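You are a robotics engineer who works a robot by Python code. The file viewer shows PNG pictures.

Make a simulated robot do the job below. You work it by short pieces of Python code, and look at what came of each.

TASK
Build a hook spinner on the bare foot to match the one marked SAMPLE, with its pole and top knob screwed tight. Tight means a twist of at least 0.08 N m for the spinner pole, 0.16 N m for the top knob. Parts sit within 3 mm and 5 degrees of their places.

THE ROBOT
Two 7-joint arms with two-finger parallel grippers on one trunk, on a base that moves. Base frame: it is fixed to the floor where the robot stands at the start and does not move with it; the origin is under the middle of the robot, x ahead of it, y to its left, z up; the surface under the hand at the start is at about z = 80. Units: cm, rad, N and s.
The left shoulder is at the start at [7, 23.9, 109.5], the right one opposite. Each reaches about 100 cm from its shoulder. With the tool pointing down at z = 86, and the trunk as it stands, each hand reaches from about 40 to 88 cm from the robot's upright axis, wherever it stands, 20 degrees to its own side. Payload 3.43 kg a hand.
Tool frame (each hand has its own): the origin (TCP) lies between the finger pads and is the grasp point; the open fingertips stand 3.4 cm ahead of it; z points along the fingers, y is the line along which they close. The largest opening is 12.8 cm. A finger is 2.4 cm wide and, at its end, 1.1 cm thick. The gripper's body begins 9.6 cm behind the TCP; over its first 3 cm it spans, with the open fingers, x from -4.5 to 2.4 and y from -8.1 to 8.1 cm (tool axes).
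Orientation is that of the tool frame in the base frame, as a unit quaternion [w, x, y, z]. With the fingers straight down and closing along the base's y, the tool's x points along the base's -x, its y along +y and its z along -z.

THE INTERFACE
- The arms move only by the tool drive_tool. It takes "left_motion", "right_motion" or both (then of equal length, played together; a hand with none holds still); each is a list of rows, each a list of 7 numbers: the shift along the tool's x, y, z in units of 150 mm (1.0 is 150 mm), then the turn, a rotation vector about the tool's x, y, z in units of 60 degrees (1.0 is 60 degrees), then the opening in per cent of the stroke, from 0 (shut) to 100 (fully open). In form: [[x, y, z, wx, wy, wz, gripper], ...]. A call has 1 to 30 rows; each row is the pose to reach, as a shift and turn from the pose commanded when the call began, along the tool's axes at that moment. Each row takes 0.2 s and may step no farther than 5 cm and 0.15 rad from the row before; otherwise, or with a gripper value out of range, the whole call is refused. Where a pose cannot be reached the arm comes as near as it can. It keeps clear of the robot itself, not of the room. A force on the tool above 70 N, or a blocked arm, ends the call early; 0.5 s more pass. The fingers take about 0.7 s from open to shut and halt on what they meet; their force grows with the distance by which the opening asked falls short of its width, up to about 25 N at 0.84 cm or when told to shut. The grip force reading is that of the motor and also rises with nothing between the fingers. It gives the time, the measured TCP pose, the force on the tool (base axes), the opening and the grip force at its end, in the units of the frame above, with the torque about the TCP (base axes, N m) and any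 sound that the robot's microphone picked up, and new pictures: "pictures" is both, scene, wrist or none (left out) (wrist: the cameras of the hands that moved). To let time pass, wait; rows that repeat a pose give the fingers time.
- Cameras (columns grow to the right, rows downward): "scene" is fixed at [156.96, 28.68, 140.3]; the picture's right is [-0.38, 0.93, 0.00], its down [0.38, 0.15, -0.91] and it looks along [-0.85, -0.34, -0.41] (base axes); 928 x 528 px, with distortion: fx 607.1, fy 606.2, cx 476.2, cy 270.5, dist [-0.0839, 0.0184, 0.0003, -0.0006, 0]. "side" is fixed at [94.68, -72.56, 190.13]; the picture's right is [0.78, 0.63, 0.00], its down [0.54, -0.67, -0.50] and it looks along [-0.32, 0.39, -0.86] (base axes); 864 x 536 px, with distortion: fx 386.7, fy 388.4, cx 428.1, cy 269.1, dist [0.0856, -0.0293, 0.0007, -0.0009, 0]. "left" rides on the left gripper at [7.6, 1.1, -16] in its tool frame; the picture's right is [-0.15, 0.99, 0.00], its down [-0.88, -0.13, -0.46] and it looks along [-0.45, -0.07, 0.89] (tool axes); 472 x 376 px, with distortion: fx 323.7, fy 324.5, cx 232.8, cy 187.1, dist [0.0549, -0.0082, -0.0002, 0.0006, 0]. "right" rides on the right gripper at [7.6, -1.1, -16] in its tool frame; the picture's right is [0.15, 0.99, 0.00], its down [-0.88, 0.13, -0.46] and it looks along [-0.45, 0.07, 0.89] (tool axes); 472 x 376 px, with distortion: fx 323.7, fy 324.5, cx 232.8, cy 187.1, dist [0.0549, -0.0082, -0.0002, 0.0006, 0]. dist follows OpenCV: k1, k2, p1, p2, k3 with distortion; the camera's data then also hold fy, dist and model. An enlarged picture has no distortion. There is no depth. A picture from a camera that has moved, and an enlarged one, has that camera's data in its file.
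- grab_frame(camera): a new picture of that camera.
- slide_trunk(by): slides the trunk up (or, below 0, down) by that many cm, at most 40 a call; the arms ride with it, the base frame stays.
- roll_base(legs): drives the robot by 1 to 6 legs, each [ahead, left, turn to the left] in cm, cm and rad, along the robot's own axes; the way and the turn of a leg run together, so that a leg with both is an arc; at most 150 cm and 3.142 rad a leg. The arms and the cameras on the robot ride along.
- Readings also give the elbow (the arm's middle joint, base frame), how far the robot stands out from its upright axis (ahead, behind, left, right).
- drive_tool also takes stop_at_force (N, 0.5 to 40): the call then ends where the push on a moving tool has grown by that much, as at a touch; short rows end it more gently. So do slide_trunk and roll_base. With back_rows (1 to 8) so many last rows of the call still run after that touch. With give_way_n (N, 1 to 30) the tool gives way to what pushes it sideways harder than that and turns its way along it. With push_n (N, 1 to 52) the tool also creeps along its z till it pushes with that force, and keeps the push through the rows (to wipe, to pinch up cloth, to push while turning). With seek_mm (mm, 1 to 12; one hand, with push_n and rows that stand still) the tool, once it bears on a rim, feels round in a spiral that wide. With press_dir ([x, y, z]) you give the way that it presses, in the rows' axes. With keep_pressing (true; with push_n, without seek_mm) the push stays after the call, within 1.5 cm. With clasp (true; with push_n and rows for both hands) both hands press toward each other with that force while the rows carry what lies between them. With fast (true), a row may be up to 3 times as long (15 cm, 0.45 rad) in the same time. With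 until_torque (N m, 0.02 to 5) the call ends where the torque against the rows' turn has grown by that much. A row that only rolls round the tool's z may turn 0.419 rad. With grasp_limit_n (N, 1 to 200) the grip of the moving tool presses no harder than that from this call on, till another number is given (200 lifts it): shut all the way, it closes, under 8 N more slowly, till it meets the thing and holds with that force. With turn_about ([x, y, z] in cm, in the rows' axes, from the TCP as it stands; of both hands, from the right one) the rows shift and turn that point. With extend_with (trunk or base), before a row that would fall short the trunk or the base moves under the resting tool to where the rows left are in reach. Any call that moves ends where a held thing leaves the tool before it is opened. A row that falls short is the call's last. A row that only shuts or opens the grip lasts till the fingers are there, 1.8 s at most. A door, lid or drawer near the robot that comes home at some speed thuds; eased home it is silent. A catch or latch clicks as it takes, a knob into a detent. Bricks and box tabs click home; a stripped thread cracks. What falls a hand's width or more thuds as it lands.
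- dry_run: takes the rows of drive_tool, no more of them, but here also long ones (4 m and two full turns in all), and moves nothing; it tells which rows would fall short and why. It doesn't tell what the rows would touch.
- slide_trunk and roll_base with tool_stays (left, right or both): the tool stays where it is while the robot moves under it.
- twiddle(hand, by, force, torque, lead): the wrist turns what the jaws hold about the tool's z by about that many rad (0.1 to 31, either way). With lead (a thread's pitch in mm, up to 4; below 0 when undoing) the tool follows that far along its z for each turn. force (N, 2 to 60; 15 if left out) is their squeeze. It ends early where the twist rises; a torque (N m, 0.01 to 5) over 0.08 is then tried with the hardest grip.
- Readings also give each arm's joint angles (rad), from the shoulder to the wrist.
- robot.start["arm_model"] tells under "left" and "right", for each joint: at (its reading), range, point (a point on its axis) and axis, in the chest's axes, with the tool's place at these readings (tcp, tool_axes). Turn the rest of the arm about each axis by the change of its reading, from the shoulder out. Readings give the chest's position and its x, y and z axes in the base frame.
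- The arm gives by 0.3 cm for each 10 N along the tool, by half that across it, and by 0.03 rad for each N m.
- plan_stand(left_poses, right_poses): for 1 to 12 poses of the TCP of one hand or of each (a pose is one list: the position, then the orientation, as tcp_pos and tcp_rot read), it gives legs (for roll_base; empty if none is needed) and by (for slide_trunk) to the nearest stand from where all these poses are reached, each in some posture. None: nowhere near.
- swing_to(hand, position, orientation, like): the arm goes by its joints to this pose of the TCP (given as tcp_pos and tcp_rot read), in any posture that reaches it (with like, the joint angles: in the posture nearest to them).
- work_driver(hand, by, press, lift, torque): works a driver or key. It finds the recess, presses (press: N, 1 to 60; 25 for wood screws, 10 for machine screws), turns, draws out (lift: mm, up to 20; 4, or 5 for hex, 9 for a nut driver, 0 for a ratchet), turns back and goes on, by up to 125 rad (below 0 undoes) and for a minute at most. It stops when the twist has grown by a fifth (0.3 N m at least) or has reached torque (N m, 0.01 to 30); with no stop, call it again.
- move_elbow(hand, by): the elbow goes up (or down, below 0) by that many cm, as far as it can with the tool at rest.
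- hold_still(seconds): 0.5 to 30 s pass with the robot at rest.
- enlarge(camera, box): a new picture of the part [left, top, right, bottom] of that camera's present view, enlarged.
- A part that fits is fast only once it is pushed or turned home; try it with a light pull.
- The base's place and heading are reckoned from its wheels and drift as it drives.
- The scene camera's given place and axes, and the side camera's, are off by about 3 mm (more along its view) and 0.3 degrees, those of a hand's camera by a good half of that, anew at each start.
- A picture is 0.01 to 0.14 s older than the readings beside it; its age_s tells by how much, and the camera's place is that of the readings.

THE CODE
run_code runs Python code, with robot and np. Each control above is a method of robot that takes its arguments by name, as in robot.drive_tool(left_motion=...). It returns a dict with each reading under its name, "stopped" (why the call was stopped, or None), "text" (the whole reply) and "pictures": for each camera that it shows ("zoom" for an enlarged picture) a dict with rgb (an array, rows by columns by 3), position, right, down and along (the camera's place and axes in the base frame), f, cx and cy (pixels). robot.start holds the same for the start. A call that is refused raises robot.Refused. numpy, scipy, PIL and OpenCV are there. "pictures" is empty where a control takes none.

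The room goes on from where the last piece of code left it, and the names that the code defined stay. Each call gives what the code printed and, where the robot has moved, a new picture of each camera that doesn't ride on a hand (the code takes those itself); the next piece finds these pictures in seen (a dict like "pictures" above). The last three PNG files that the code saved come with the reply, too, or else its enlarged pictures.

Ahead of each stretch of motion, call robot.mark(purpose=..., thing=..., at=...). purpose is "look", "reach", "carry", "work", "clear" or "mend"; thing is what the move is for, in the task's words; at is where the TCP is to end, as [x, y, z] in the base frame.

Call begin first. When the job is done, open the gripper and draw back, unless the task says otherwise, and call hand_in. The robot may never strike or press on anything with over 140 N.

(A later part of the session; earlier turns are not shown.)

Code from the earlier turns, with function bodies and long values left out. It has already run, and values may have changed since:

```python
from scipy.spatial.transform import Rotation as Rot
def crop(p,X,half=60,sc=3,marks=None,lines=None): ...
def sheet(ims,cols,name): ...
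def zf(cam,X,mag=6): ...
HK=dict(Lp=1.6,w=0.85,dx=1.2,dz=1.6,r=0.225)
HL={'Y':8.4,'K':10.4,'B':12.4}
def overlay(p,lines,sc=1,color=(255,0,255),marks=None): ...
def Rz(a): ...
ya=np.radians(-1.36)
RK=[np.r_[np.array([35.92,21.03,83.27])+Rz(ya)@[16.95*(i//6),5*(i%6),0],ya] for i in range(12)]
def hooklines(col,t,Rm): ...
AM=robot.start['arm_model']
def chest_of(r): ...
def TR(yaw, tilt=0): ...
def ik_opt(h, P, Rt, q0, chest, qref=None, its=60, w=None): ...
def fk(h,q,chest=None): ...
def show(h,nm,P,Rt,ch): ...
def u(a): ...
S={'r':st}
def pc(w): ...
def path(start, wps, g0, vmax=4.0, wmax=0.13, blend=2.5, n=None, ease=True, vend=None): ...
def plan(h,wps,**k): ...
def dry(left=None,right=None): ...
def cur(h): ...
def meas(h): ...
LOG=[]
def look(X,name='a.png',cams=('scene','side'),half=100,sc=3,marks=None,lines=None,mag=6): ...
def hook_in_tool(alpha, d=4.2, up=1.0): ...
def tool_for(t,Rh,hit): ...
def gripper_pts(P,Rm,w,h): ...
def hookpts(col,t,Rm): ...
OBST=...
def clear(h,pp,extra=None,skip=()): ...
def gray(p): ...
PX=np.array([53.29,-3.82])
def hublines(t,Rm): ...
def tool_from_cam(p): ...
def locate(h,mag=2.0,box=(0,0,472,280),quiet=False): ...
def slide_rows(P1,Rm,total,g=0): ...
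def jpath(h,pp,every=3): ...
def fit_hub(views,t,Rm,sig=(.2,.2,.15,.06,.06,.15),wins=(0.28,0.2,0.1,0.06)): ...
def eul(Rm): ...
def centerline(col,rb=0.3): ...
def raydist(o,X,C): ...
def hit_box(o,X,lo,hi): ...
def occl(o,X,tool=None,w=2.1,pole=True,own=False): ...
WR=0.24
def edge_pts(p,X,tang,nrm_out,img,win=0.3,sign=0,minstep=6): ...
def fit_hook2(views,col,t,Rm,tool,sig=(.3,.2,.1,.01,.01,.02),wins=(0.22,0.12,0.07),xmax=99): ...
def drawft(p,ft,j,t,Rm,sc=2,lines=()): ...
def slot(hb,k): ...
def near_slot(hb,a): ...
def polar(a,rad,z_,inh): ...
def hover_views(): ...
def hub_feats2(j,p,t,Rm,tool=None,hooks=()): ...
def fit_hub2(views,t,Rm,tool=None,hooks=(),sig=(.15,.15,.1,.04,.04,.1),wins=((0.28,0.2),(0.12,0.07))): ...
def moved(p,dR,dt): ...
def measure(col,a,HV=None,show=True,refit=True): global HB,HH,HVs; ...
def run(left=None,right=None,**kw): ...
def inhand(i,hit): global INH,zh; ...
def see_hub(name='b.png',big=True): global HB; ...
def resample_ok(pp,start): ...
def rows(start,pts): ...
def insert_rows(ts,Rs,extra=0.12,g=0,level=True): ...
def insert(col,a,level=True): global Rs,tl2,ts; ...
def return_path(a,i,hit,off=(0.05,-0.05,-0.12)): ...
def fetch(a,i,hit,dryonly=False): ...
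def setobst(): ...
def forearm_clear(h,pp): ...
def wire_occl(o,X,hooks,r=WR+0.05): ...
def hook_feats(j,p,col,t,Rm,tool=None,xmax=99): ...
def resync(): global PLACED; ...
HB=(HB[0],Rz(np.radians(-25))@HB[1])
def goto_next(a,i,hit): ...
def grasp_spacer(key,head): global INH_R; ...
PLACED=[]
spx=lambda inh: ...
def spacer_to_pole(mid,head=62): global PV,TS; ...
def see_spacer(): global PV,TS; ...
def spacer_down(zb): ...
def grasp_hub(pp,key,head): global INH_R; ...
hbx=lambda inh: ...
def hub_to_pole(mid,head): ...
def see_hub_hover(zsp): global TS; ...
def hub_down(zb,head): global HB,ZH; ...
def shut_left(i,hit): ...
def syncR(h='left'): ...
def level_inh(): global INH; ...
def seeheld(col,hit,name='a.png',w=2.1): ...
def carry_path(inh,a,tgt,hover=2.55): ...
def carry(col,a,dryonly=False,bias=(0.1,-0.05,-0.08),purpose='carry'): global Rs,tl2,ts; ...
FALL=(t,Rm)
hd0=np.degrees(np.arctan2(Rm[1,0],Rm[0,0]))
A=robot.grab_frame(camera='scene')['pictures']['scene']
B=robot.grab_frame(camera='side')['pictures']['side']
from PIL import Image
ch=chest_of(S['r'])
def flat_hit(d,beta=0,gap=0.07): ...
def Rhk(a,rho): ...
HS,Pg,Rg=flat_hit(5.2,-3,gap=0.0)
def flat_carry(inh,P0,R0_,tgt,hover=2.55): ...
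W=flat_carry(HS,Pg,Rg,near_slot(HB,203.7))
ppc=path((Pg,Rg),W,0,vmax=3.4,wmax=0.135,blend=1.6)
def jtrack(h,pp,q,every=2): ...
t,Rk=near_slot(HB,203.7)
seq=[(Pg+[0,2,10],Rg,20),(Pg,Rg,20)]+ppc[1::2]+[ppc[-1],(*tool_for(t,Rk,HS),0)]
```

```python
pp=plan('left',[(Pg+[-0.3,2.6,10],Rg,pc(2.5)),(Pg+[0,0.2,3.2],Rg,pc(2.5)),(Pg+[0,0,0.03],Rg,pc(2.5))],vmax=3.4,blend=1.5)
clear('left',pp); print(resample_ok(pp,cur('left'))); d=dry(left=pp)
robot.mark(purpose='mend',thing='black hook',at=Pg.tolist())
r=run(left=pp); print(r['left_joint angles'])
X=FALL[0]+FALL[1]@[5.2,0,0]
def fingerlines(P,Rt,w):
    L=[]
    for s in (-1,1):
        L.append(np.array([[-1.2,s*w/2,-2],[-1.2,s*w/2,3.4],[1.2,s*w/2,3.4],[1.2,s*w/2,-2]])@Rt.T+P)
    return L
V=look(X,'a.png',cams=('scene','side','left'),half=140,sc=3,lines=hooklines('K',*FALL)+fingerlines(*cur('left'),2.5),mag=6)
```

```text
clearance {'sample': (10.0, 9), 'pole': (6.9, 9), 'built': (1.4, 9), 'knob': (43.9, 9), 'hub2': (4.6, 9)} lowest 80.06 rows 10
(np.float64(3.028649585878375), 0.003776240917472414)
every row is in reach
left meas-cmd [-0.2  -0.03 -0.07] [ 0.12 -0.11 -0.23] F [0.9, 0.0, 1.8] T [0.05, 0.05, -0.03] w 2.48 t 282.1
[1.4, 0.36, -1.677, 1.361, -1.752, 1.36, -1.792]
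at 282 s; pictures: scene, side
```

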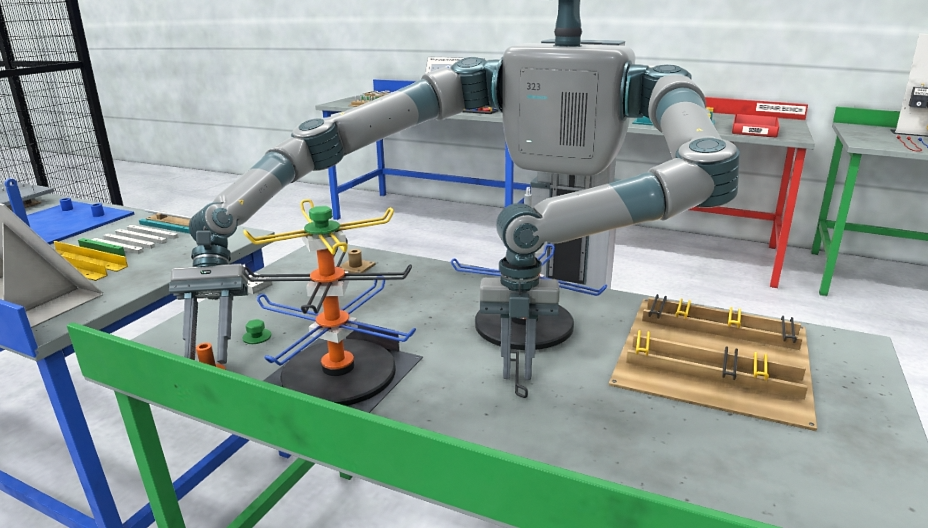

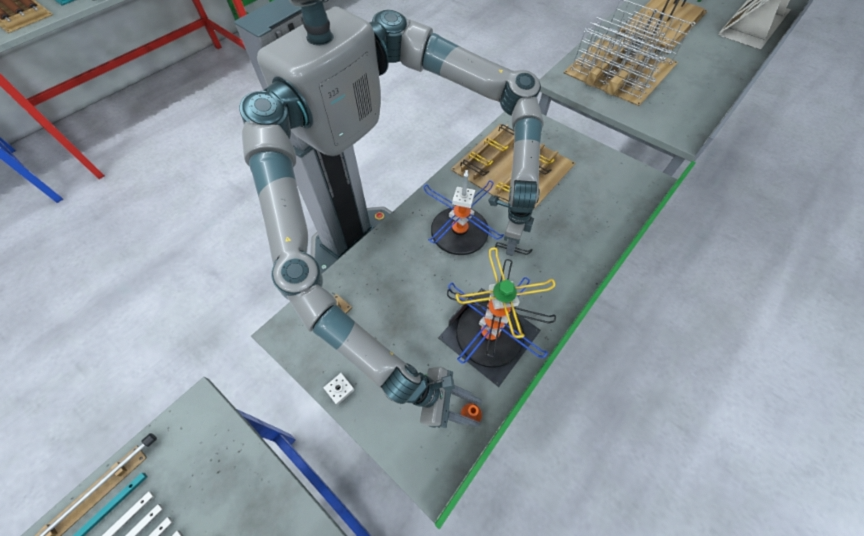

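```python
import os; print(os.getcwd())
V=look(X,'b.png',cams=('scene','side','left'),half=120,sc=3,lines=hooklines('K',*FALL)+fingerlines(*cur('left'),2.5),mag=6)
im=Image.open('b.png'); print(im.size); im.resize((im.width*3//4,im.height*3//4)).save('c.png')
```

```text
/workdir/runs/start0
(2160, 720)
at 282 s; pictures: c.png
```

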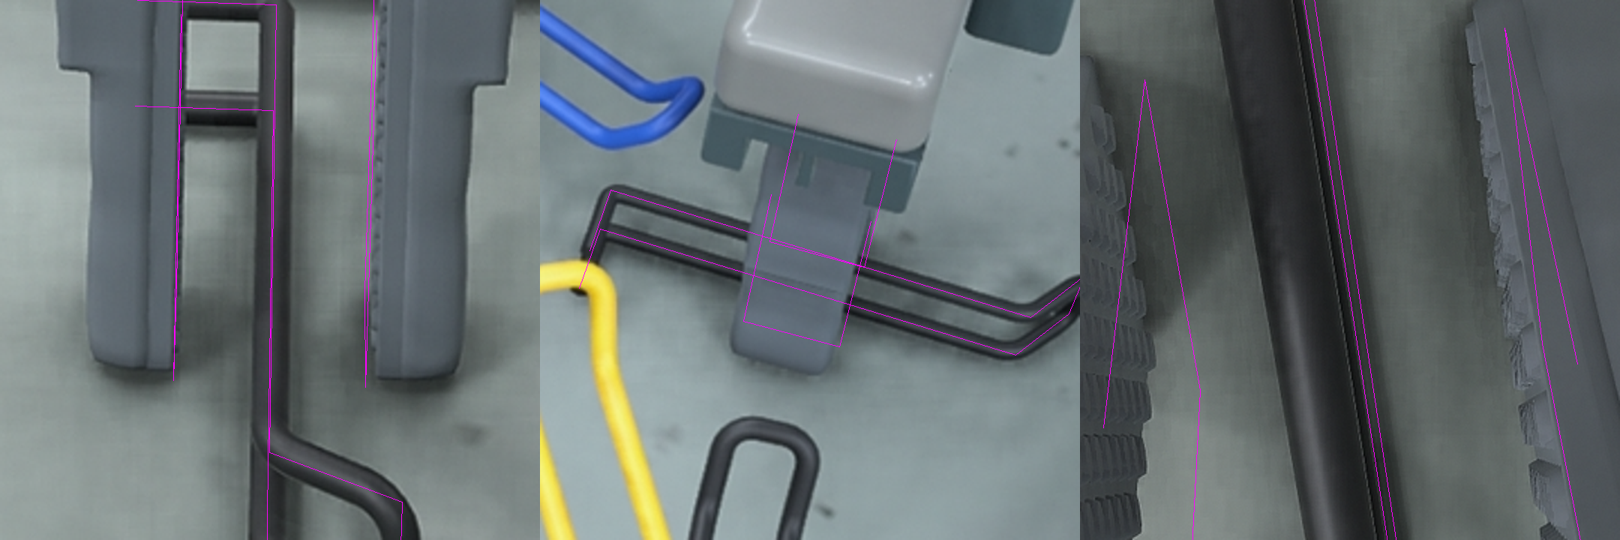

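```python
P0,R0_=cur('left'); robot.mark(purpose='mend',thing='black hook',at=P0.tolist())
r=run(left=[(P0+[0,0,0.04],R0_,0)],grasp_limit_n=18); print(r['left_grip_force'],r['left_grip_width'])
zh=zf('left',X+[-1,0,0],1.6); tl=tool_from_cam(zh)
Vs=[zf('scene',X),zf('side',X)]
t,Rm,n,e,ft=fit_hook2(Vs,'K',*FALL,meas('left'),sig=(.15,.1,.1,.02,.02,.02)); print(t,n,e,np.degrees(Rot.from_matrix(FALL[1].T@Rm).as_rotvec()))
t2,R2,n,e,ft=fit_hook2([zh],'K',t,Rm,tl,sig=(.3,.2,.2,.01,.01,.01),wins=(0.3,0.15,0.07)); print(t2,n,e,np.degrees(Rot.from_matrix(FALL[1].T@R2).as_rotvec()))
INHf=(tl[1].T@(t2-tl[0]),tl[1].T@R2); print(INHf[0],HS[0],np.degrees(Rot.from_matrix(HS[1].T@INHf[1]).as_rotvec()))
drawft(zh,ft,0,t2,R2,2).save('a.png')
```

```text
left meas-cmd [-0.25 -0.04 -0.07] [ 0.31  0.15 -0.22] F [-0.4, -0.7, -0.8] T [0.02, -0.02, -0.04] w 0.43 t 284.5
15.0 0.43
[66.497 -0.748 81.171] [87, 149] 0.01 [-0.083 -0.032  0.145]
[66.482 -0.94  81.178] [112] 0.004 [-0.098  0.257 -0.166]
[5.019 0.002 1.998] [5.192 0.    2.09 ] [-0.319  0.188 -0.16 ]
at 285 s; pictures: scene, side, a.png
```

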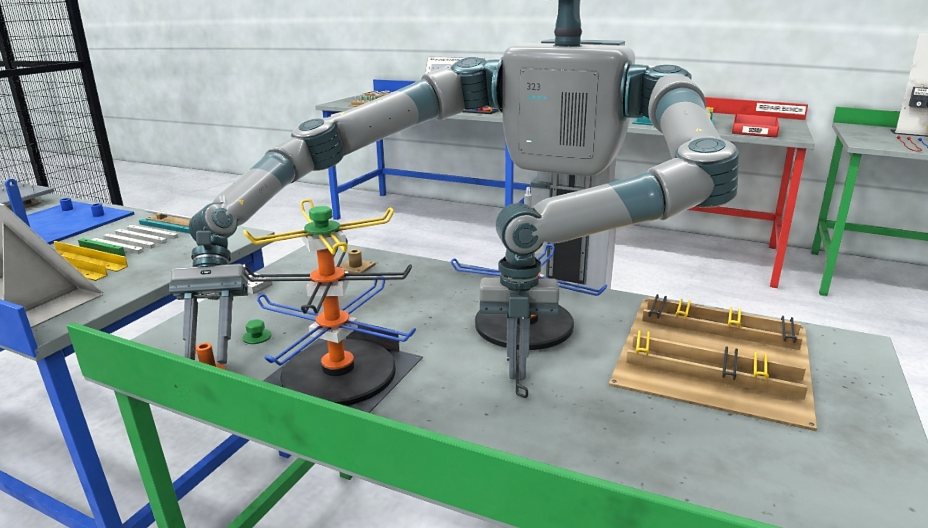

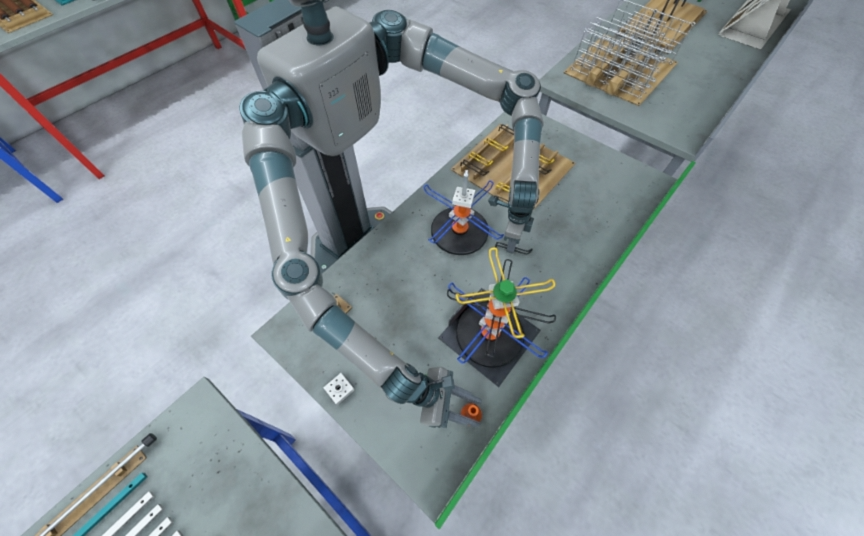

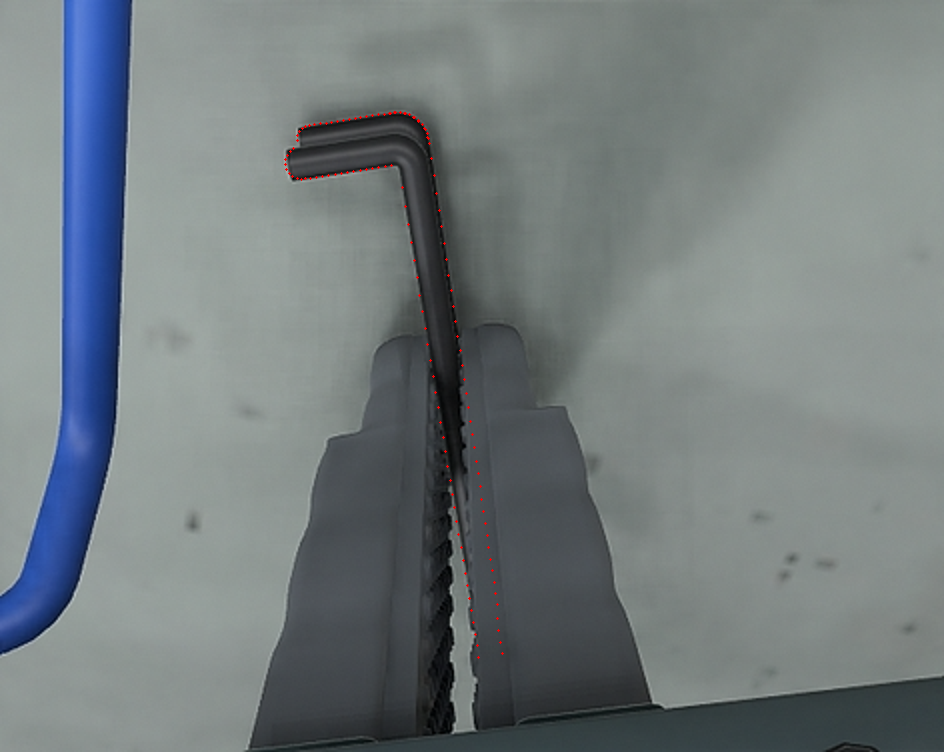

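```python
INH=(INHf[0],HS[1]); P0,R0_=cur('left')
W=flat_carry(INH,P0,R0_,near_slot(HB,203.7))
pp=plan('left',W[:5],vmax=3.2,wmax=0.125,blend=1.6); print(len(pp),resample_ok(pp,cur('left')))
clear('left',pp,hookpts('K',*INH)); d=dry(left=pp)
if 'every row' in d['text'] and len(pp)<=30:
    robot.mark(purpose='mend',thing='black hook',at=pp[-1][0].tolist())
    r=run(left=pp); print(r['left_joint angles'],r['left_elbow'])
    Vv,tl=seeheld('K',INH)
```

```text
30 (np.float64(3.158769758941161), 0.12339008910492985)
clearance {'sample': (10.4, 0), 'pole': (6.4, 27), 'built': (2.4, 0), 'knob': (44.5, 0), 'hub2': (4.9, 29)} lowest 80.95 rows 30
every row is in reach
left meas-cmd [-0.05 -0.12  0.05] [0.17 0.22 0.3 ] F [0.4, -0.4, -0.5] T [0.02, -0.01, 0.04] w 0.43 t 291.8
[1.157, 1.197, -1.41, 2.258, -0.567, 0.648, 0.216] [26.18, 53.32, 114.68]
at 292 s; pictures: scene, side, a.png
```

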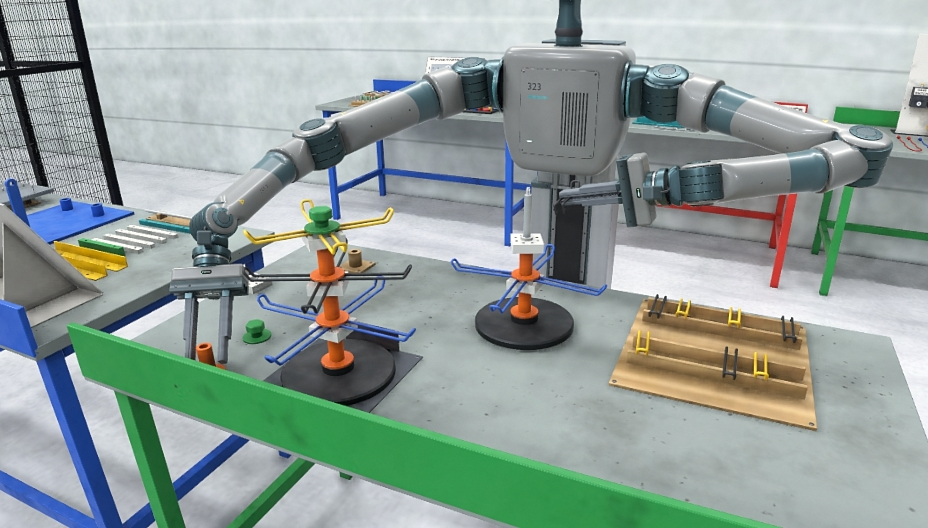

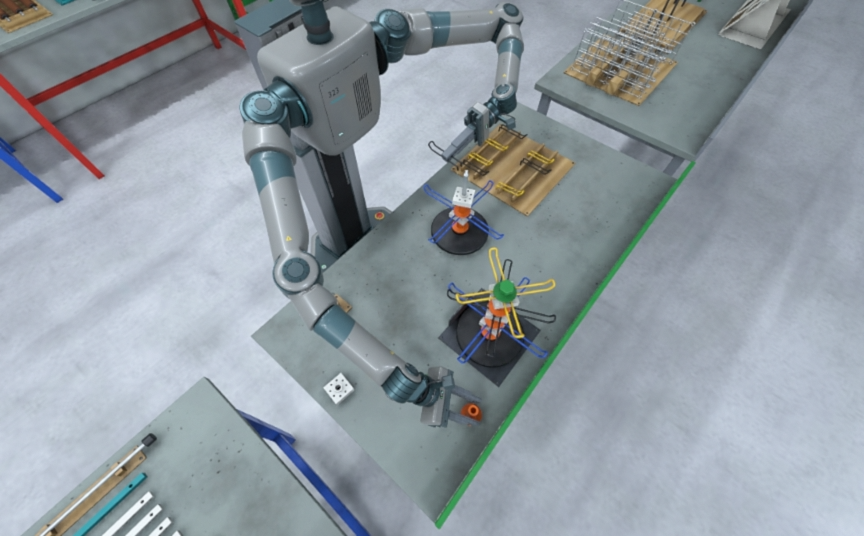

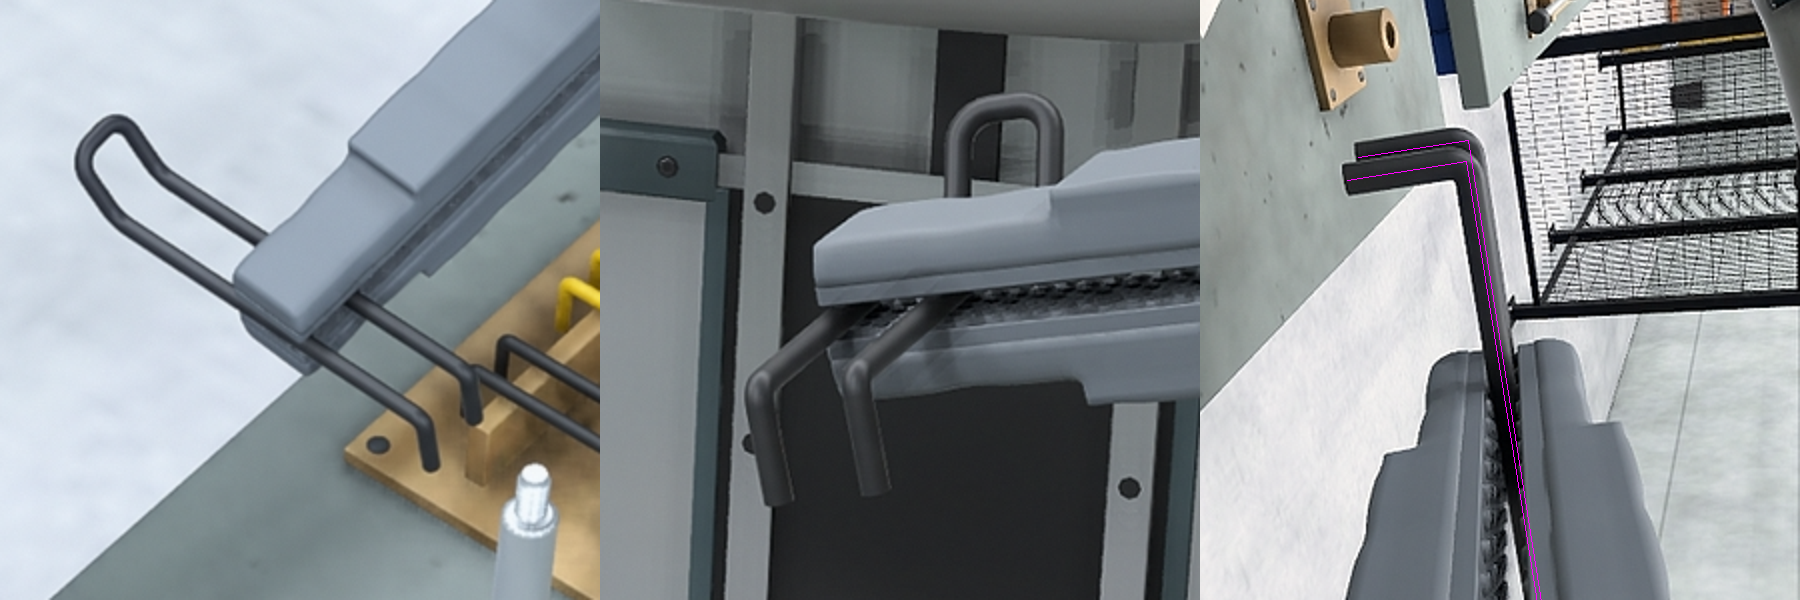

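```python
pp=plan('left',W[5:],vmax=1.6,wmax=0.075,blend=0.7); print(len(pp),resample_ok(pp,cur('left')))
clear('left',pp,hookpts('K',*INH)); d=dry(left=pp)
if 'every row' in d['text'] and len(pp)<=30:
    robot.mark(purpose='carry',thing='black hook',at=pp[-1][0].tolist())
    r=run(left=pp); print(r['left_joint angles'],r['left_elbow'])
    HV=hover_views(); X=cur('left')[0]+cur('left')[1]@INH[0]; tl=tool_from_cam(HV[2]); t,Rm=tl[0]+tl[1]@INH[0],tl[1]@INH[1]
    L=hooklines('K',t,Rm)+hublines(*HB)
    sheet([crop(HV[0],X+[0,0,-1],150,2,lines=L)[0],crop(HV[1],X+[0,0,-1],150,2,lines=L)[0],overlay(HV[2],L,2).crop((172,76,772,676))],3,'a.png')
```

```text
10 (np.float64(1.2067140440334823), 0.07327049476500319)
clearance {'sample': (27.0, 9), 'pole': (2.2, 9), 'built': (7.2, 9), 'knob': (53.4, 9), 'hub2': (1.3, 9)} lowest 94.26 rows 10
every row is in reach
left meas-cmd [-0.16  0.02 -0.06] [0.12 0.14 0.03] F [0.6, 0.9, -0.8] T [0.01, 0.05, -0.01] w 0.43 t 294.4
[0.724, 1.016, -1.288, 2.409, -0.531, -0.117, -0.093] [26.59, 49.51, 103.55]
at 294 s; pictures: scene, side, a.png
```

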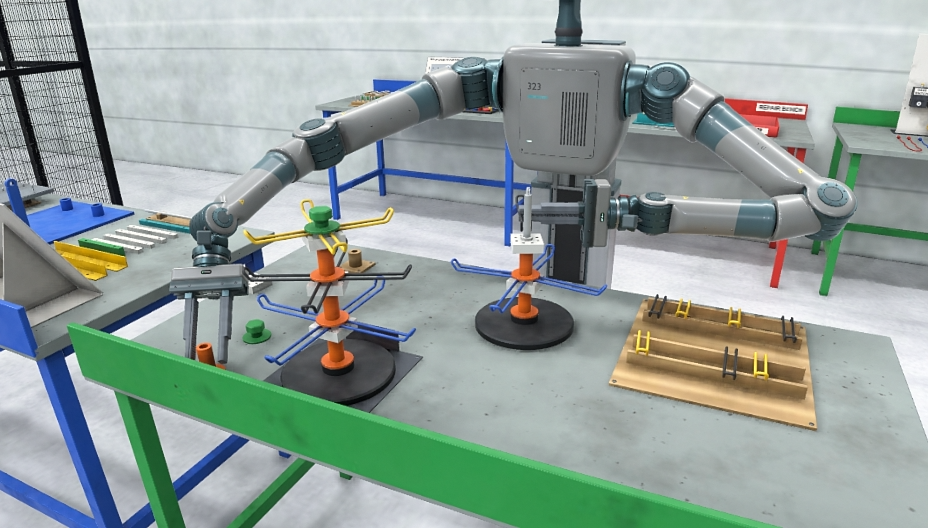

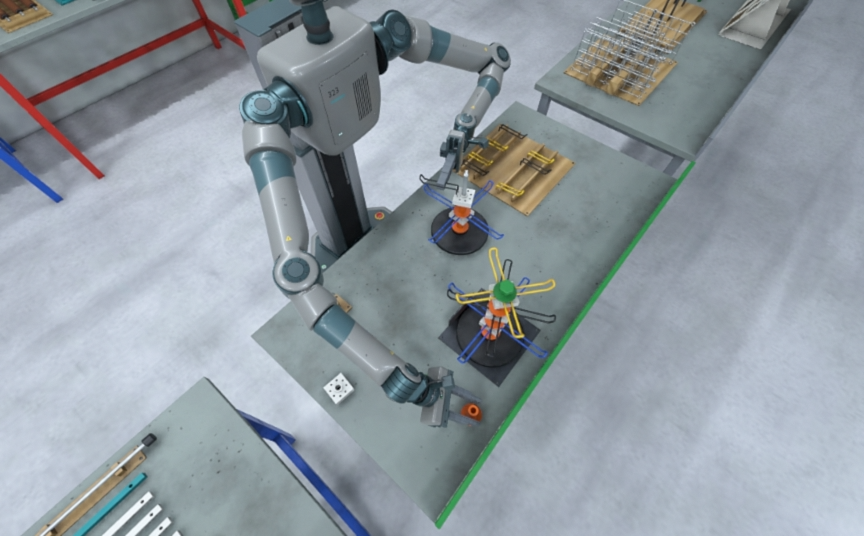

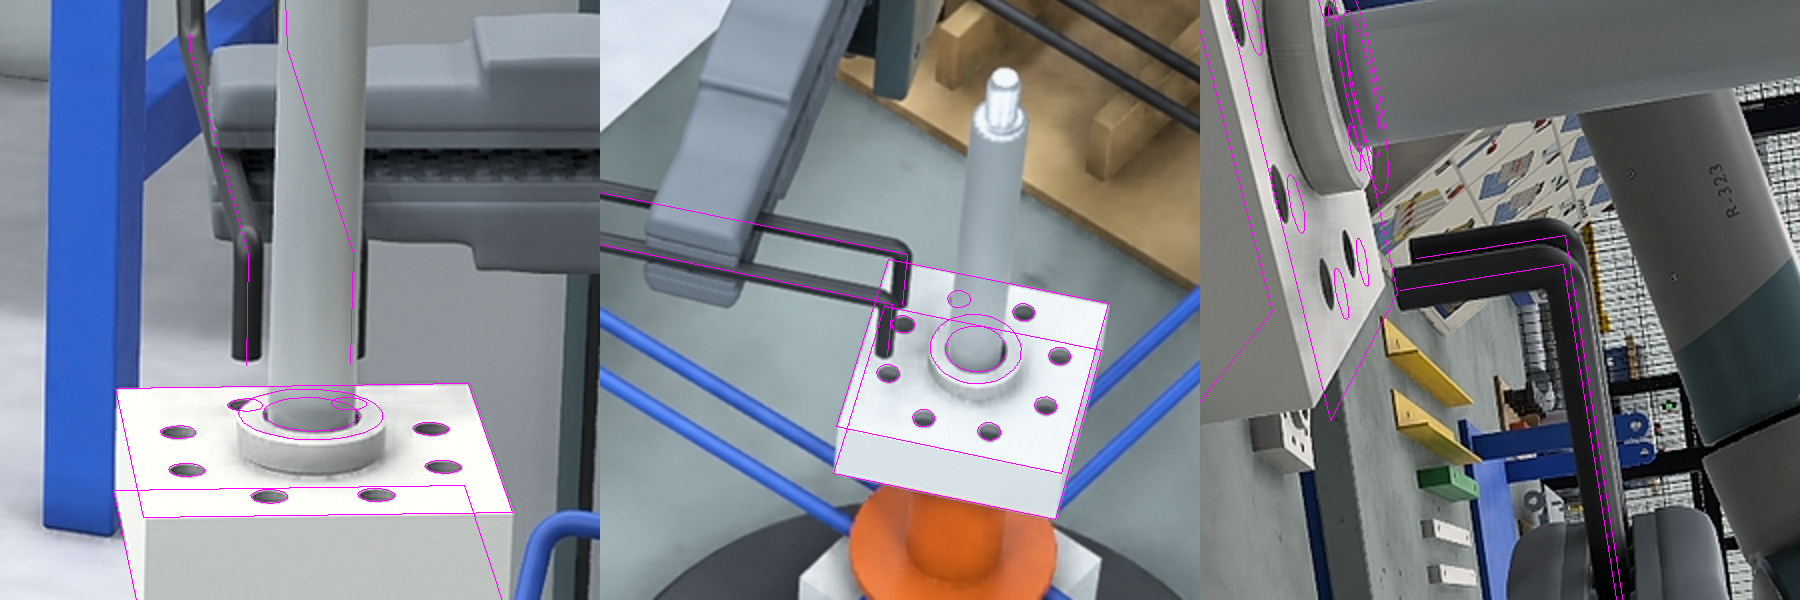

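```python
ts,Rs,tl2=measure('K',203.7,HV=HV,refit=False)
# the fixed cameras alone
t,Rm,n,e,ft=fit_hook2(HV[:2],'K',*HH,tl2,sig=(.15,.15,.15,.02,.02,.02),wins=(0.2,0.1,0.06))
print('fixed only',Rs.T@(t+Rm@[0,0,-1.9]-ts)+[0,0,WR],eul(Rs.T@Rm),n,e)
```

```text
hub [53.325 -3.797 96.959] [23.72 -0.05  0.03]  handcam (100, 0.003) true-cmd [-0.23  0.14  0.  ]
tip in slot frame: hand only [ 0.123 -0.292  0.886] all [0.181 0.008 0.843] rot [ 0.16 -0.12  0.08] [102, 183, 100] 0.012 inh [ 4.998 -0.029  2.243]
fixed only [ 0.186 -0.007  0.804] [ 0.18 -0.25  0.17] [84, 183] 0.009
at 294 s; pictures: a.png
```

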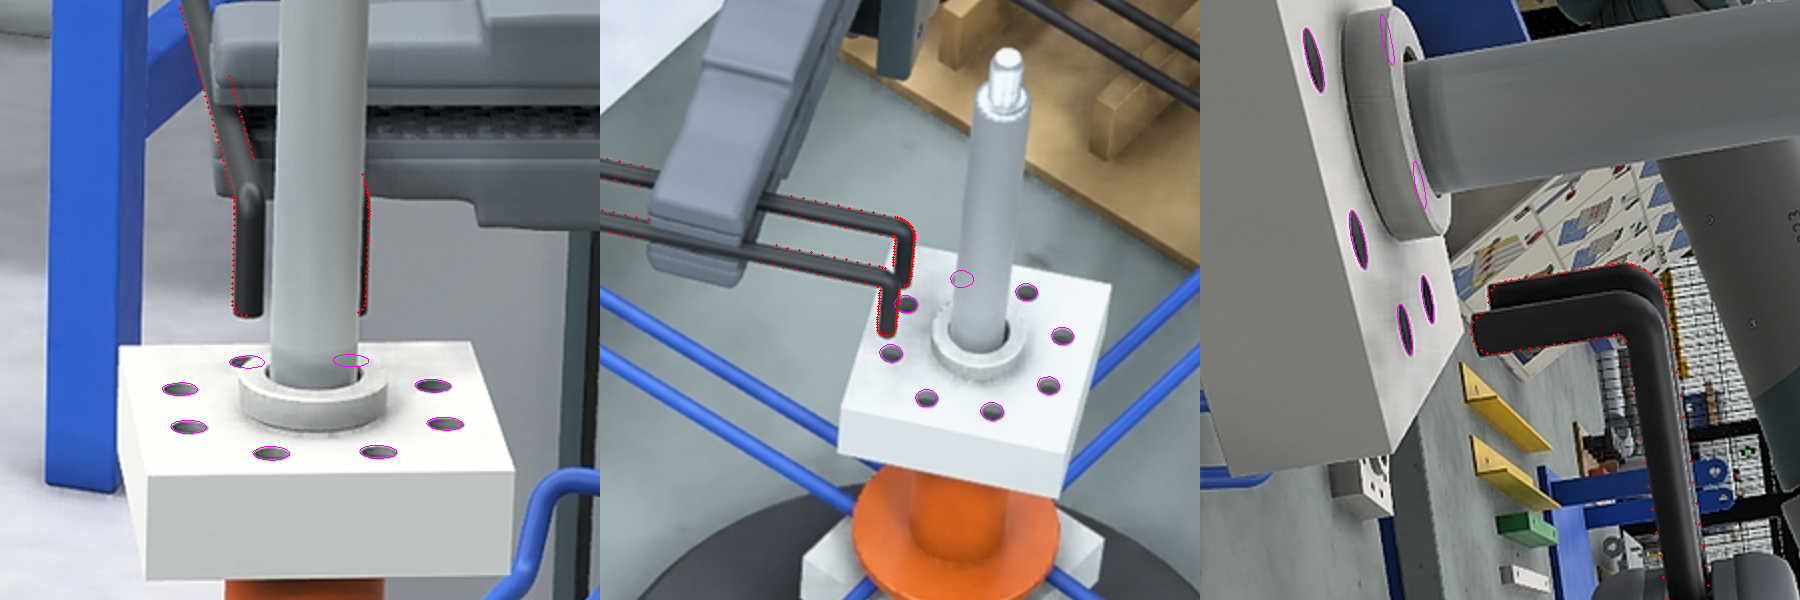

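```python
d=dry(left=insert_rows(ts,Rs))
insert('K',203.7); print(S['r']['left_joint angles'])
```

```text
every row is in reach
left meas-cmd [-0.28 -0.01  0.05] [ 0.02 -0.07 -0.22] F [-0.4, 0.4, 1.4] T [0.02, -0.08, 0.03] w 0.43 t 296.7
hub [53.329 -3.798 97.002] [23.67 -1.85  0.22] (352, 0.007) handcam (76, 0.006) true-cmd [-0.27  0.19  0.06]
tip in slot frame: hand only [ 0.013 -0.274 -1.603] all [ 0.048  0.008 -1.656] rot [-0.58 -1.49  0.24] [55, 113, 46] 0.009 inh [ 4.978 -0.006  2.27 ]
[0.614, 0.993, -1.211, 2.351, -0.572, -0.042, -0.106]
at 297 s; pictures: scene, side, a.png
```

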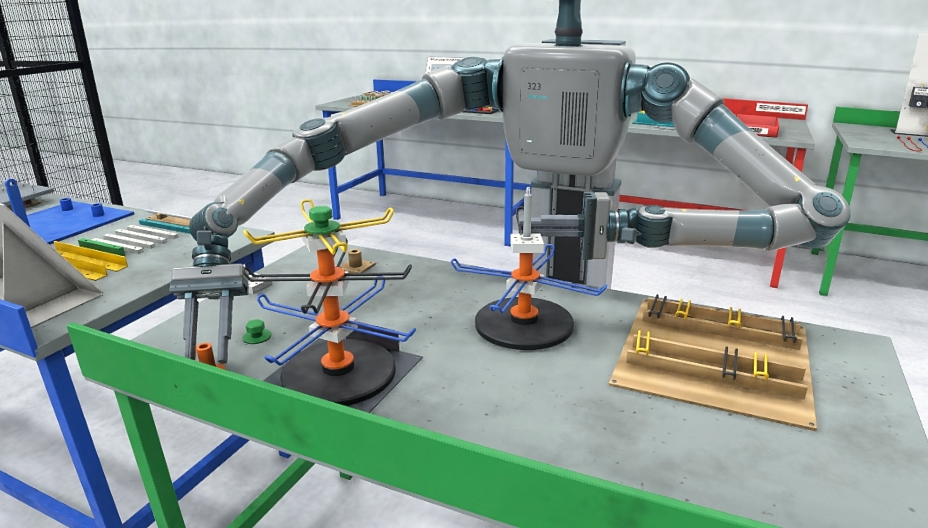

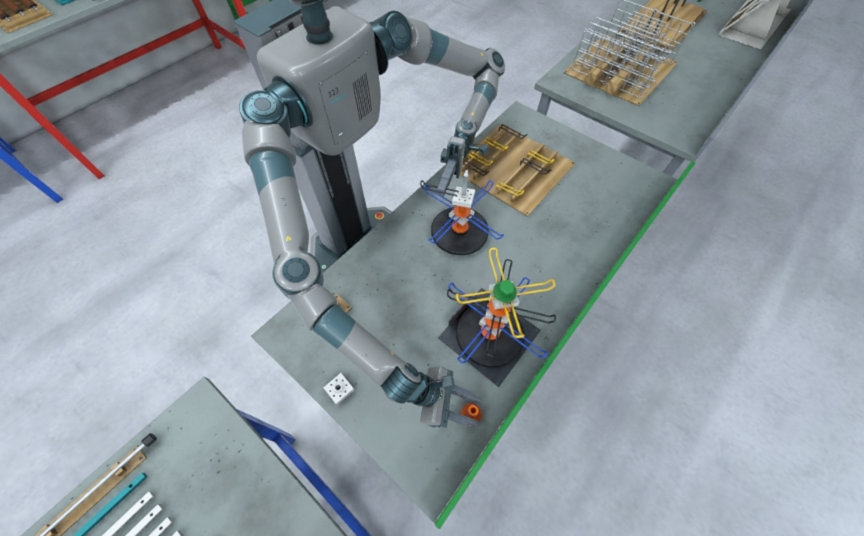

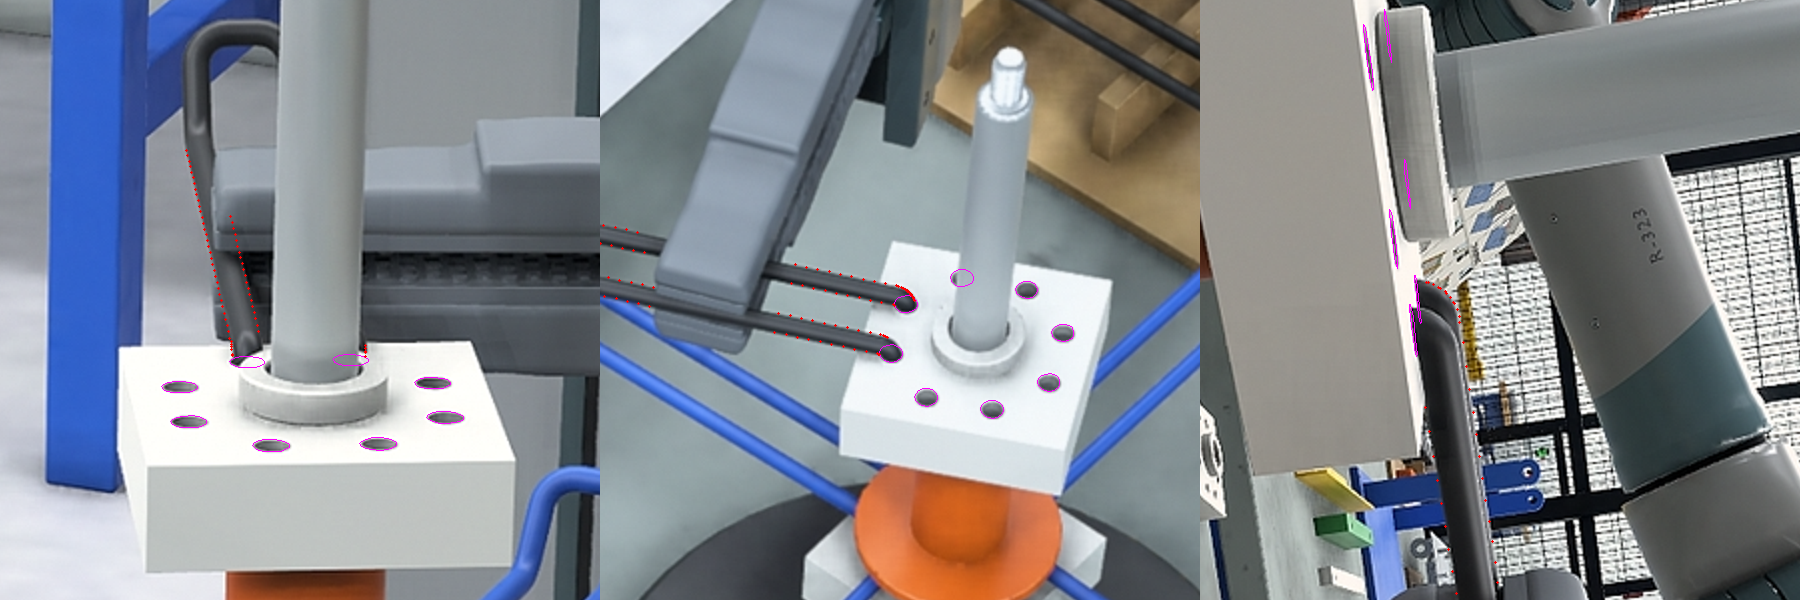

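```python
print(S.keys())
for k,(h,c,d_,a_) in enumerate(LOG):
    if h=='left':
        P,Rm=c; print(k,P.round(2),'tilt',round(float(np.degrees(np.arccos(-Rm[2,2]))),1),'head',round(float(np.degrees(np.arctan2(-Rm[1,0],-Rm[0,0]))),1),d_.round(2),np.degrees(a_).round(2))
print({i:RK[i].round(2).tolist() for i in range(12)})
```

```text
dict_keys(['r'])
4 [57.8  25.51 94.59] tilt 15.0 head -1.4 [-0.17 -0.15 -0.01] [-0.13  0.06  0.34]
16 [57.8  25.51 85.59] tilt 15.0 head -1.4 [ 0.1  -0.17  0.2 ] [ 0.26  0.06 -0.18]
17 [59.56 -1.06 95.91] tilt 15.0 head 24.0 [-0.07  0.16 -0.02] [-0.13  0.2  -0.43]
18 [59.65 -1.32 93.24] tilt 14.5 head 24.2 [-0.11  0.08  0.06] [ 0.    0.42 -0.09]
19 [59.65 -1.32 93.24] tilt 14.5 head 24.2 [-0.26  0.15  0.08] [-0.07  0.06 -0.29]
20 [40.98 31.01 85.49] tilt 15.0 head -1.4 [0.02 0.24 0.13] [ 0.13  0.17 -0.28]
21 [47.42 -6.45 96.2 ] tilt 11.9 head -156.5 [-0.19  0.2   0.1 ] [ 0.12  0.02 -0.16]
22 [47.3  -6.76 93.3 ] tilt 15.2 head -156.8 [-0.05 -0.05  0.01] [-0.39  0.43 -0.26]
23 [47.3  -6.76 93.3 ] tilt 15.2 head -156.8 [-0.22  0.08  0.03] [-0.28  0.45 -0.24]
24 [41.26 40.86 85.47] tilt 15.0 head -1.4 [ 0.13  0.2  -0.19] [ 0.02  0.4  -0.26]
25 [ 56.16 -10.32  95.33] tilt 15.0 head -66.0 [-0.18  0.23 -0.26] [-0.28  0.55 -0.16]
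26 [ 56.31 -10.34  92.89] tilt 15.6 head -66.0 [-0.1   0.12  0.08] [-0.07  0.41 -0.1 ]
27 [ 56.31 -10.34  92.89] tilt 15.6 head -66.0 [-0.2   0.09 -0.03] [ 0.09  0.44 -0.11]
28 [58.33 45.46 85.47] tilt 15.0 head -1.4 [ 0.12  0.16 -0.4 ] [-0.32  0.41 -0.22]
29 [50.72  2.11 95.65] tilt 11.9 head 114.1 [-0.04 -0.2   0.15] [-0.23  0.54 -0.58]
30 [50.62  2.52 92.67] tilt 15.3 head 114.4 [-0.13 -0.03  0.  ] [-0.12  0.41 -0.3 ]
31 [53.75  3.1  92.7 ] tilt 15.3 head 87.9 [-0.07 -0.15  0.07] [ 0.25  0.3  -0.03]
32 [53.75  3.1  92.7 ] tilt 15.3 head 87.9 [-0.26 -0.05 -0.04] [ 0.41  0.46 -0.05]
33 [57.85 30.46 85.5 ] tilt 12.0 head -1.4 [-0.09 -0.    0.04] [ 0.32  0.74 -0.06]
43 [57.85 30.46 85.5 ] tilt 12.0 head -1.4 [-0.1  -0.02  0.07] [ 0.42  0.74 -0.18]
44 [58.41 26.52 95.07] tilt 12.4 head 2.0 [0. 0. 0.] [0. 0. 0.]
45 [64.12 28.29 84.62] tilt 12.7 head 13.6 [ 0.12 -0.07  0.04] [ 0.27 -0.   -0.36]
46 [64.12 28.29 84.54] tilt 12.7 head 13.6 [ 0.14 -0.11  0.09] [ 0.27  0.01 -0.35]
47 [ 64.02  10.81 102.99] tilt 3.7 head 17.6 [0. 0. 0.] [0. 0. 0.]
48 [71.36  0.8  83.52] tilt 3.0 head 18.3 [-0.2  -0.03 -0.07] [ 0.12 -0.11 -0.23]
49 [71.36  0.8  83.56] tilt 3.0 head 18.3 [-0.25 -0.04 -0.07] [ 0.31  0.15 -0.22]
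50 [ 43.19   3.22 105.15] tilt 76.0 head 173.0 [-0.05 -0.12  0.05] [0.17 0.22 0.3 ]
51 [ 46.05  -4.52 101.54] tilt 89.9 head -159.4 [-0.16  0.02 -0.06] [0.12 0.14 0.03]
52 [46.21 -4.42 98.93] tilt 89.9 head -159.6 [-0.28 -0.01  0.05] [ 0.02 -0.07 -0.22]
{0: [35.92, 21.03, 83.27, -0.02], 1: [36.04, 26.03, 83.27, -0.02], 2: [36.16, 31.03, 83.27, -0.02], 3: [36.28, 36.03, 83.27, -0.02], 4: [36.39, 41.02, 83.27, -0.02], 5: [36.51, 46.02, 83.27, -0.02], 6: [52.87, 20.63, 83.27, -0.02], 7: [52.98, 25.63, 83.27, -0.02], 8: [53.1, 30.62, 83.27, -0.02], 9: [53.22, 35.62, 83.27, -0.02], 10: [53.34, 40.62, 83.27, -0.02], 11: [53.46, 45.62, 83.27, -0.02]}
at 297 s; pictures: none, as the robot has not moved
```

```python
ch=chest_of(S['r'])
def camview(hit,hover=2.55):
    c=np.array([7.6,1.1,-16]); rt=np.array([-0.15,0.99,0]); dn=np.array([-0.88,-0.13,-0.46]); al=np.array([-0.45,-0.07,0.89])
    out=[]
    for X in ([0,.85,-1.9],[0,-.85,-1.9],[0,.85,-hover-.24],[0,-.85,-hover-.24],[0.65,2.7,-hover-.24],[0.65,-2.7,-hover-.24]):
        v=hit[0]+hit[1]@X-c; out.append((int(232.8+323.7*(v@rt)/(v@al)),int(187.1+324.5*(v@dn)/(v@al))))
    return out
HITK=hook_in_tool(25,d=9.7,up=0.8); print(camview(HITK))
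for a in (23.7,-66.3,113.7):
    t,Rk=near_slot(HB,a)
    for hv in (0,5):
        P,Rt=tool_for(t+[0,0,hv],Rk,HITK); show('left','%s %s'%(a,hv),P,Rt,ch)
    clear('left',[(*tool_for(t,Rk,HITK),20)])
for i in (9,0,5):
    P,Rt=tool_for(RK[i][:3],Rz(ya),HITK); show('left','rack %d'%i,P,Rt,ch)
H3=(np.r_[PX,105.2],Rz(np.radians(48)))
for al_ in (5,15,25):
    hy=hook_in_tool(al_,d=8.2,up=0.2); print('alpha',al_,camview(hy))
    for a in (48,228,-42,138):
        t,Rk=near_slot(H3,a); P,Rt=tool_for(t+[0,0,4],Rk,hy); show('left',' Y %s'%a,P,Rt,ch)
```

```text
[(228, 13), (203, 17), (229, 19), (205, 23), (256, 24), (180, 37)]
23.7 0 [ 1.63  0.41 -1.64  1.3  -1.11  1.66 -1.83] err 0.0 marg 0.35 j6 [ 50.  29. 124.]
23.7 5 [ 1.76  0.4  -1.73  1.28 -0.99  1.66 -1.85] err 0.0 marg 0.35 j6 [ 49.  28. 129.]
clearance {'sample': (16.2, 0), 'pole': (10.4, 0), 'built': (7.7, 0), 'knob': (52.0, 0), 'hub2': (7.4, 0)} lowest 98.2 rows 1
-66.3 0 [ 1.77 -0.13 -1.85  1.25 -1.24  1.79 -2.97] err 0.0 marg 0.03 j7 [ 51.   6. 129.]
-66.3 5 [ 1.85 -0.13 -1.84  1.24 -1.17  1.83 -3.  ] err 0.0 marg 0.01 j7 [ 50.   6. 133.]
clearance {'sample': (6.6, 0), 'pole': (10.4, 0), 'built': (7.2, 0), 'knob': (39.3, 0), 'hub2': (7.4, 0)} lowest 97.68 rows 1
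113.7 0 [ 1.52  1.01 -1.47  2.41 -1.68  1.22  0.26] err 0.0 marg 0.10 j4 [ 35.  49. 121.]
113.7 5 [ 1.61  1.   -1.4   2.4  -1.55  1.28  0.26] err 0.0 marg 0.12 j4 [ 35.  49. 123.]
clearance {'sample': (34.1, 0), 'pole': (10.4, 0), 'built': (7.4, 0), 'knob': (63.7, 0), 'hub2': (7.4, 0)} lowest 97.77 rows 1
rack 9 [ 1.43  0.75 -1.76  1.05 -1.4   1.7  -2.87] err 0.0 marg 0.13 j7 [ 42.  42. 117.]
rack 0 [ 1.3   0.92 -1.61  1.91 -1.45  1.63 -2.17] err 0.0 marg 0.38 j6 [ 37.  47. 114.]
rack 5 [ 1.36  1.22 -1.69  1.57 -1.5   1.67 -2.81] err 0.0 marg 0.19 j7 [ 26.  54. 118.]
alpha 5 [(227, 12), (199, 17), (228, 14), (201, 18), (258, 20), (174, 35)]
 Y 48 [ 1.87  0.56 -1.57  1.7  -1.22  1.66 -1.14] err 0.0 marg 0.35 j6 [ 45.  35. 133.]
 Y 228 [ 1.91  0.21 -1.48  1.98 -1.24  1.66  2.62] err 0.0 marg 0.35 j6 [ 49.  20. 136.]
 Y -42 [ 1.93  0.17 -1.67  1.44 -1.17  1.66 -2.62] err 0.0 marg 0.35 j6 [ 49.  19. 136.]
 Y 138 [ 1.84  0.64 -1.37  2.25 -1.24  1.66  0.92] err 0.0 marg 0.26 j4 [ 44.  38. 132.]
alpha 15 [(229, 23), (203, 27), (229, 26), (204, 30), (258, 32), (179, 45)]
 Y 48 [ 1.81  0.59 -1.52  1.61 -1.11  1.66 -1.23] err 0.0 marg 0.35 j6 [ 45.  36. 131.]
 Y 228 [ 2.08  0.11 -1.64  1.99 -1.23  1.6   2.66] err 0.0 marg 0.35 j7 [ 47.  16. 142.]
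 Y -42 [ 1.99  0.05 -1.85  1.24 -0.99  1.73 -2.76] err 0.0 marg 0.25 j7 [ 49.  14. 138.]
 Y 138 [ 1.78  0.72 -1.27  2.37 -1.36  1.61  0.96] err 0.0 marg 0.14 j4 [ 42.  41. 130.]
alpha 25 [(231, 35), (206, 39), (232, 41), (208, 44), (259, 46), (184, 58)]
 Y 48 [ 1.76  0.61 -1.5   1.52 -1.    1.66 -1.32] err 0.0 marg 0.35 j6 [ 45.  37. 129.]
 Y 228 [ 2.29 -0.02 -1.83  1.99 -1.18  1.48  2.66] err 0.0 marg 0.34 j7 [ 42.  11. 149.]
 Y -42 [ 1.99 -0.08 -1.97  1.02 -0.88  1.87 -2.88] err 0.0 marg 0.12 j7 [ 48.   8. 138.]
 Y 138 [ 1.77  0.81 -1.27  2.5  -1.49  1.48  1.  ] err 0.0 marg 0.02 j4 [ 40.  44. 129.]
at 297 s; pictures: none, as the robot has not moved
```

```python
PLACED.append(('K',ts,Rs)); setobst(); LAST='K'
HITK=hook_in_tool(24,d=9.7,up=0.8)
P0,R0_=cur('left'); zt=R0_[:,2]; g=pc(3.4)
def byT(P,a,rho,g): return (np.array(P,float),Rhk(a,rho)@HS[1].T,g)
W1=[(P0-zt*3.9+[0,0,-0.15],R0_,g),byT([44.5,4.5,101.5],186,8,g),byT([49,12,104],152,42,g)]
pp1=plan('left',W1,vmax=2.6,wmax=0.14,blend=0.9); pp1=[(P,Rm,g) for P,Rm,_ in pp1]
clear('left',pp1); print(resample_ok(pp1,cur('left')),[p[0].round(1).tolist() for p in pp1[:6]])
Pg,Rg=tool_for(RK[9][:3]+[0.0,-0.05,0.0],Rz(ya),HITK); print(Pg)
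W2=[byT([57,24,101],88,86,pc(3.6)),(Pg+[0,0,6.0],Rg,pc(3.6)),(Pg,Rg,pc(3.5))]
pp2=path(pp1[-1][:2],W2,g,vmax=4.2,wmax=0.146,blend=1.6); clear('left',pp2); print(resample_ok(pp2,pp1[-1][:2]))
allp=plan('left',W1+W2,vmax=4.0,wmax=0.146,blend=1.2); print(len(allp))
d=dry(left=(pp1+pp2)[1::2]+[pp2[-1]])
o=jtrack('left',pp1+pp2,np.array(S['r']['left_joint angles']),3)
def bodymin(pp):
    return min(gripper_pts(P,Rm,3.4,'left')[:,2].min() for P,Rm,g in pp)
print(bodymin(pp1))
```

```text
clearance {'sample': (28.3, 0), 'pole': (5.7, 0), 'built': (1.6, 0), 'knob': (53.3, 0), 'hub2': (2.6, 1)} lowest 91.57 rows 12
(np.float64(2.4240444440044078), 0.13734324909640222) [[45.9, -3.7, 98.9], [45.3, -2.0, 98.8], [44.8, 0.3, 99.3], [44.6, 2.4, 100.4], [44.6, 4.4, 101.4], [45.3, 5.8, 101.9]]
[63.976 35.318 85.645]
clearance {'sample': (36.2, 6), 'pole': (13.0, 0), 'built': (7.5, 2), 'knob': (67.6, 0), 'hub2': (11.2, 0)} lowest 82.05 rows 24
(np.float64(2.880207509939431), 0.14252392308290399)
33
every row is in reach
[[  1.11   1.15  -1.8    2.34  -2.07  -0.28   1.47   0.01 112.07  44.79   0.28  99.35]
 [  1.96   1.05  -2.55   2.17  -2.8   -0.6    2.35   0.02 127.87  45.28   5.79 101.93]
 [  2.01   0.82  -2.57   1.96  -2.86  -0.8    2.42   8.72 132.39  47.5    9.5  103.17]
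 [  2.03   0.68  -2.57   1.8   -2.86  -0.98   2.45  15.59 134.54  49.    12.   104.  ]
 [  2.     0.62  -2.57   1.67  -2.86  -1.07   2.26  21.17 134.16  50.73  14.59 103.35]
 [  1.95   0.63  -2.57   1.61  -2.86  -0.94   1.82  29.28 132.45  53.3   18.45 102.39]
 [  1.76   0.93  -1.76   1.86  -1.33   1.6   -0.55   0.   126.56  55.87  22.3  101.43]
 [  1.61   0.97  -1.6    1.82  -1.47   1.66  -0.99   0.   122.83  58.04  25.69  99.61]
 [  1.58   0.96  -1.63   1.64  -1.42   1.66  -1.57   0.   121.85  59.9   28.71  97.11]
 [  1.61   0.9   -1.77   1.42  -1.34   1.66  -2.15   0.   122.26  61.77  31.73  94.61]
 [  1.61   0.8   -1.9    1.19  -1.28   1.68  -2.73   0.   122.11  63.62  34.75  92.07]
 [  1.43   0.76  -1.74   1.08  -1.42   1.69  -2.86   0.01 116.48  63.98  35.32  85.65]]
91.57163585910334
at 297 s; pictures: scene, side
```

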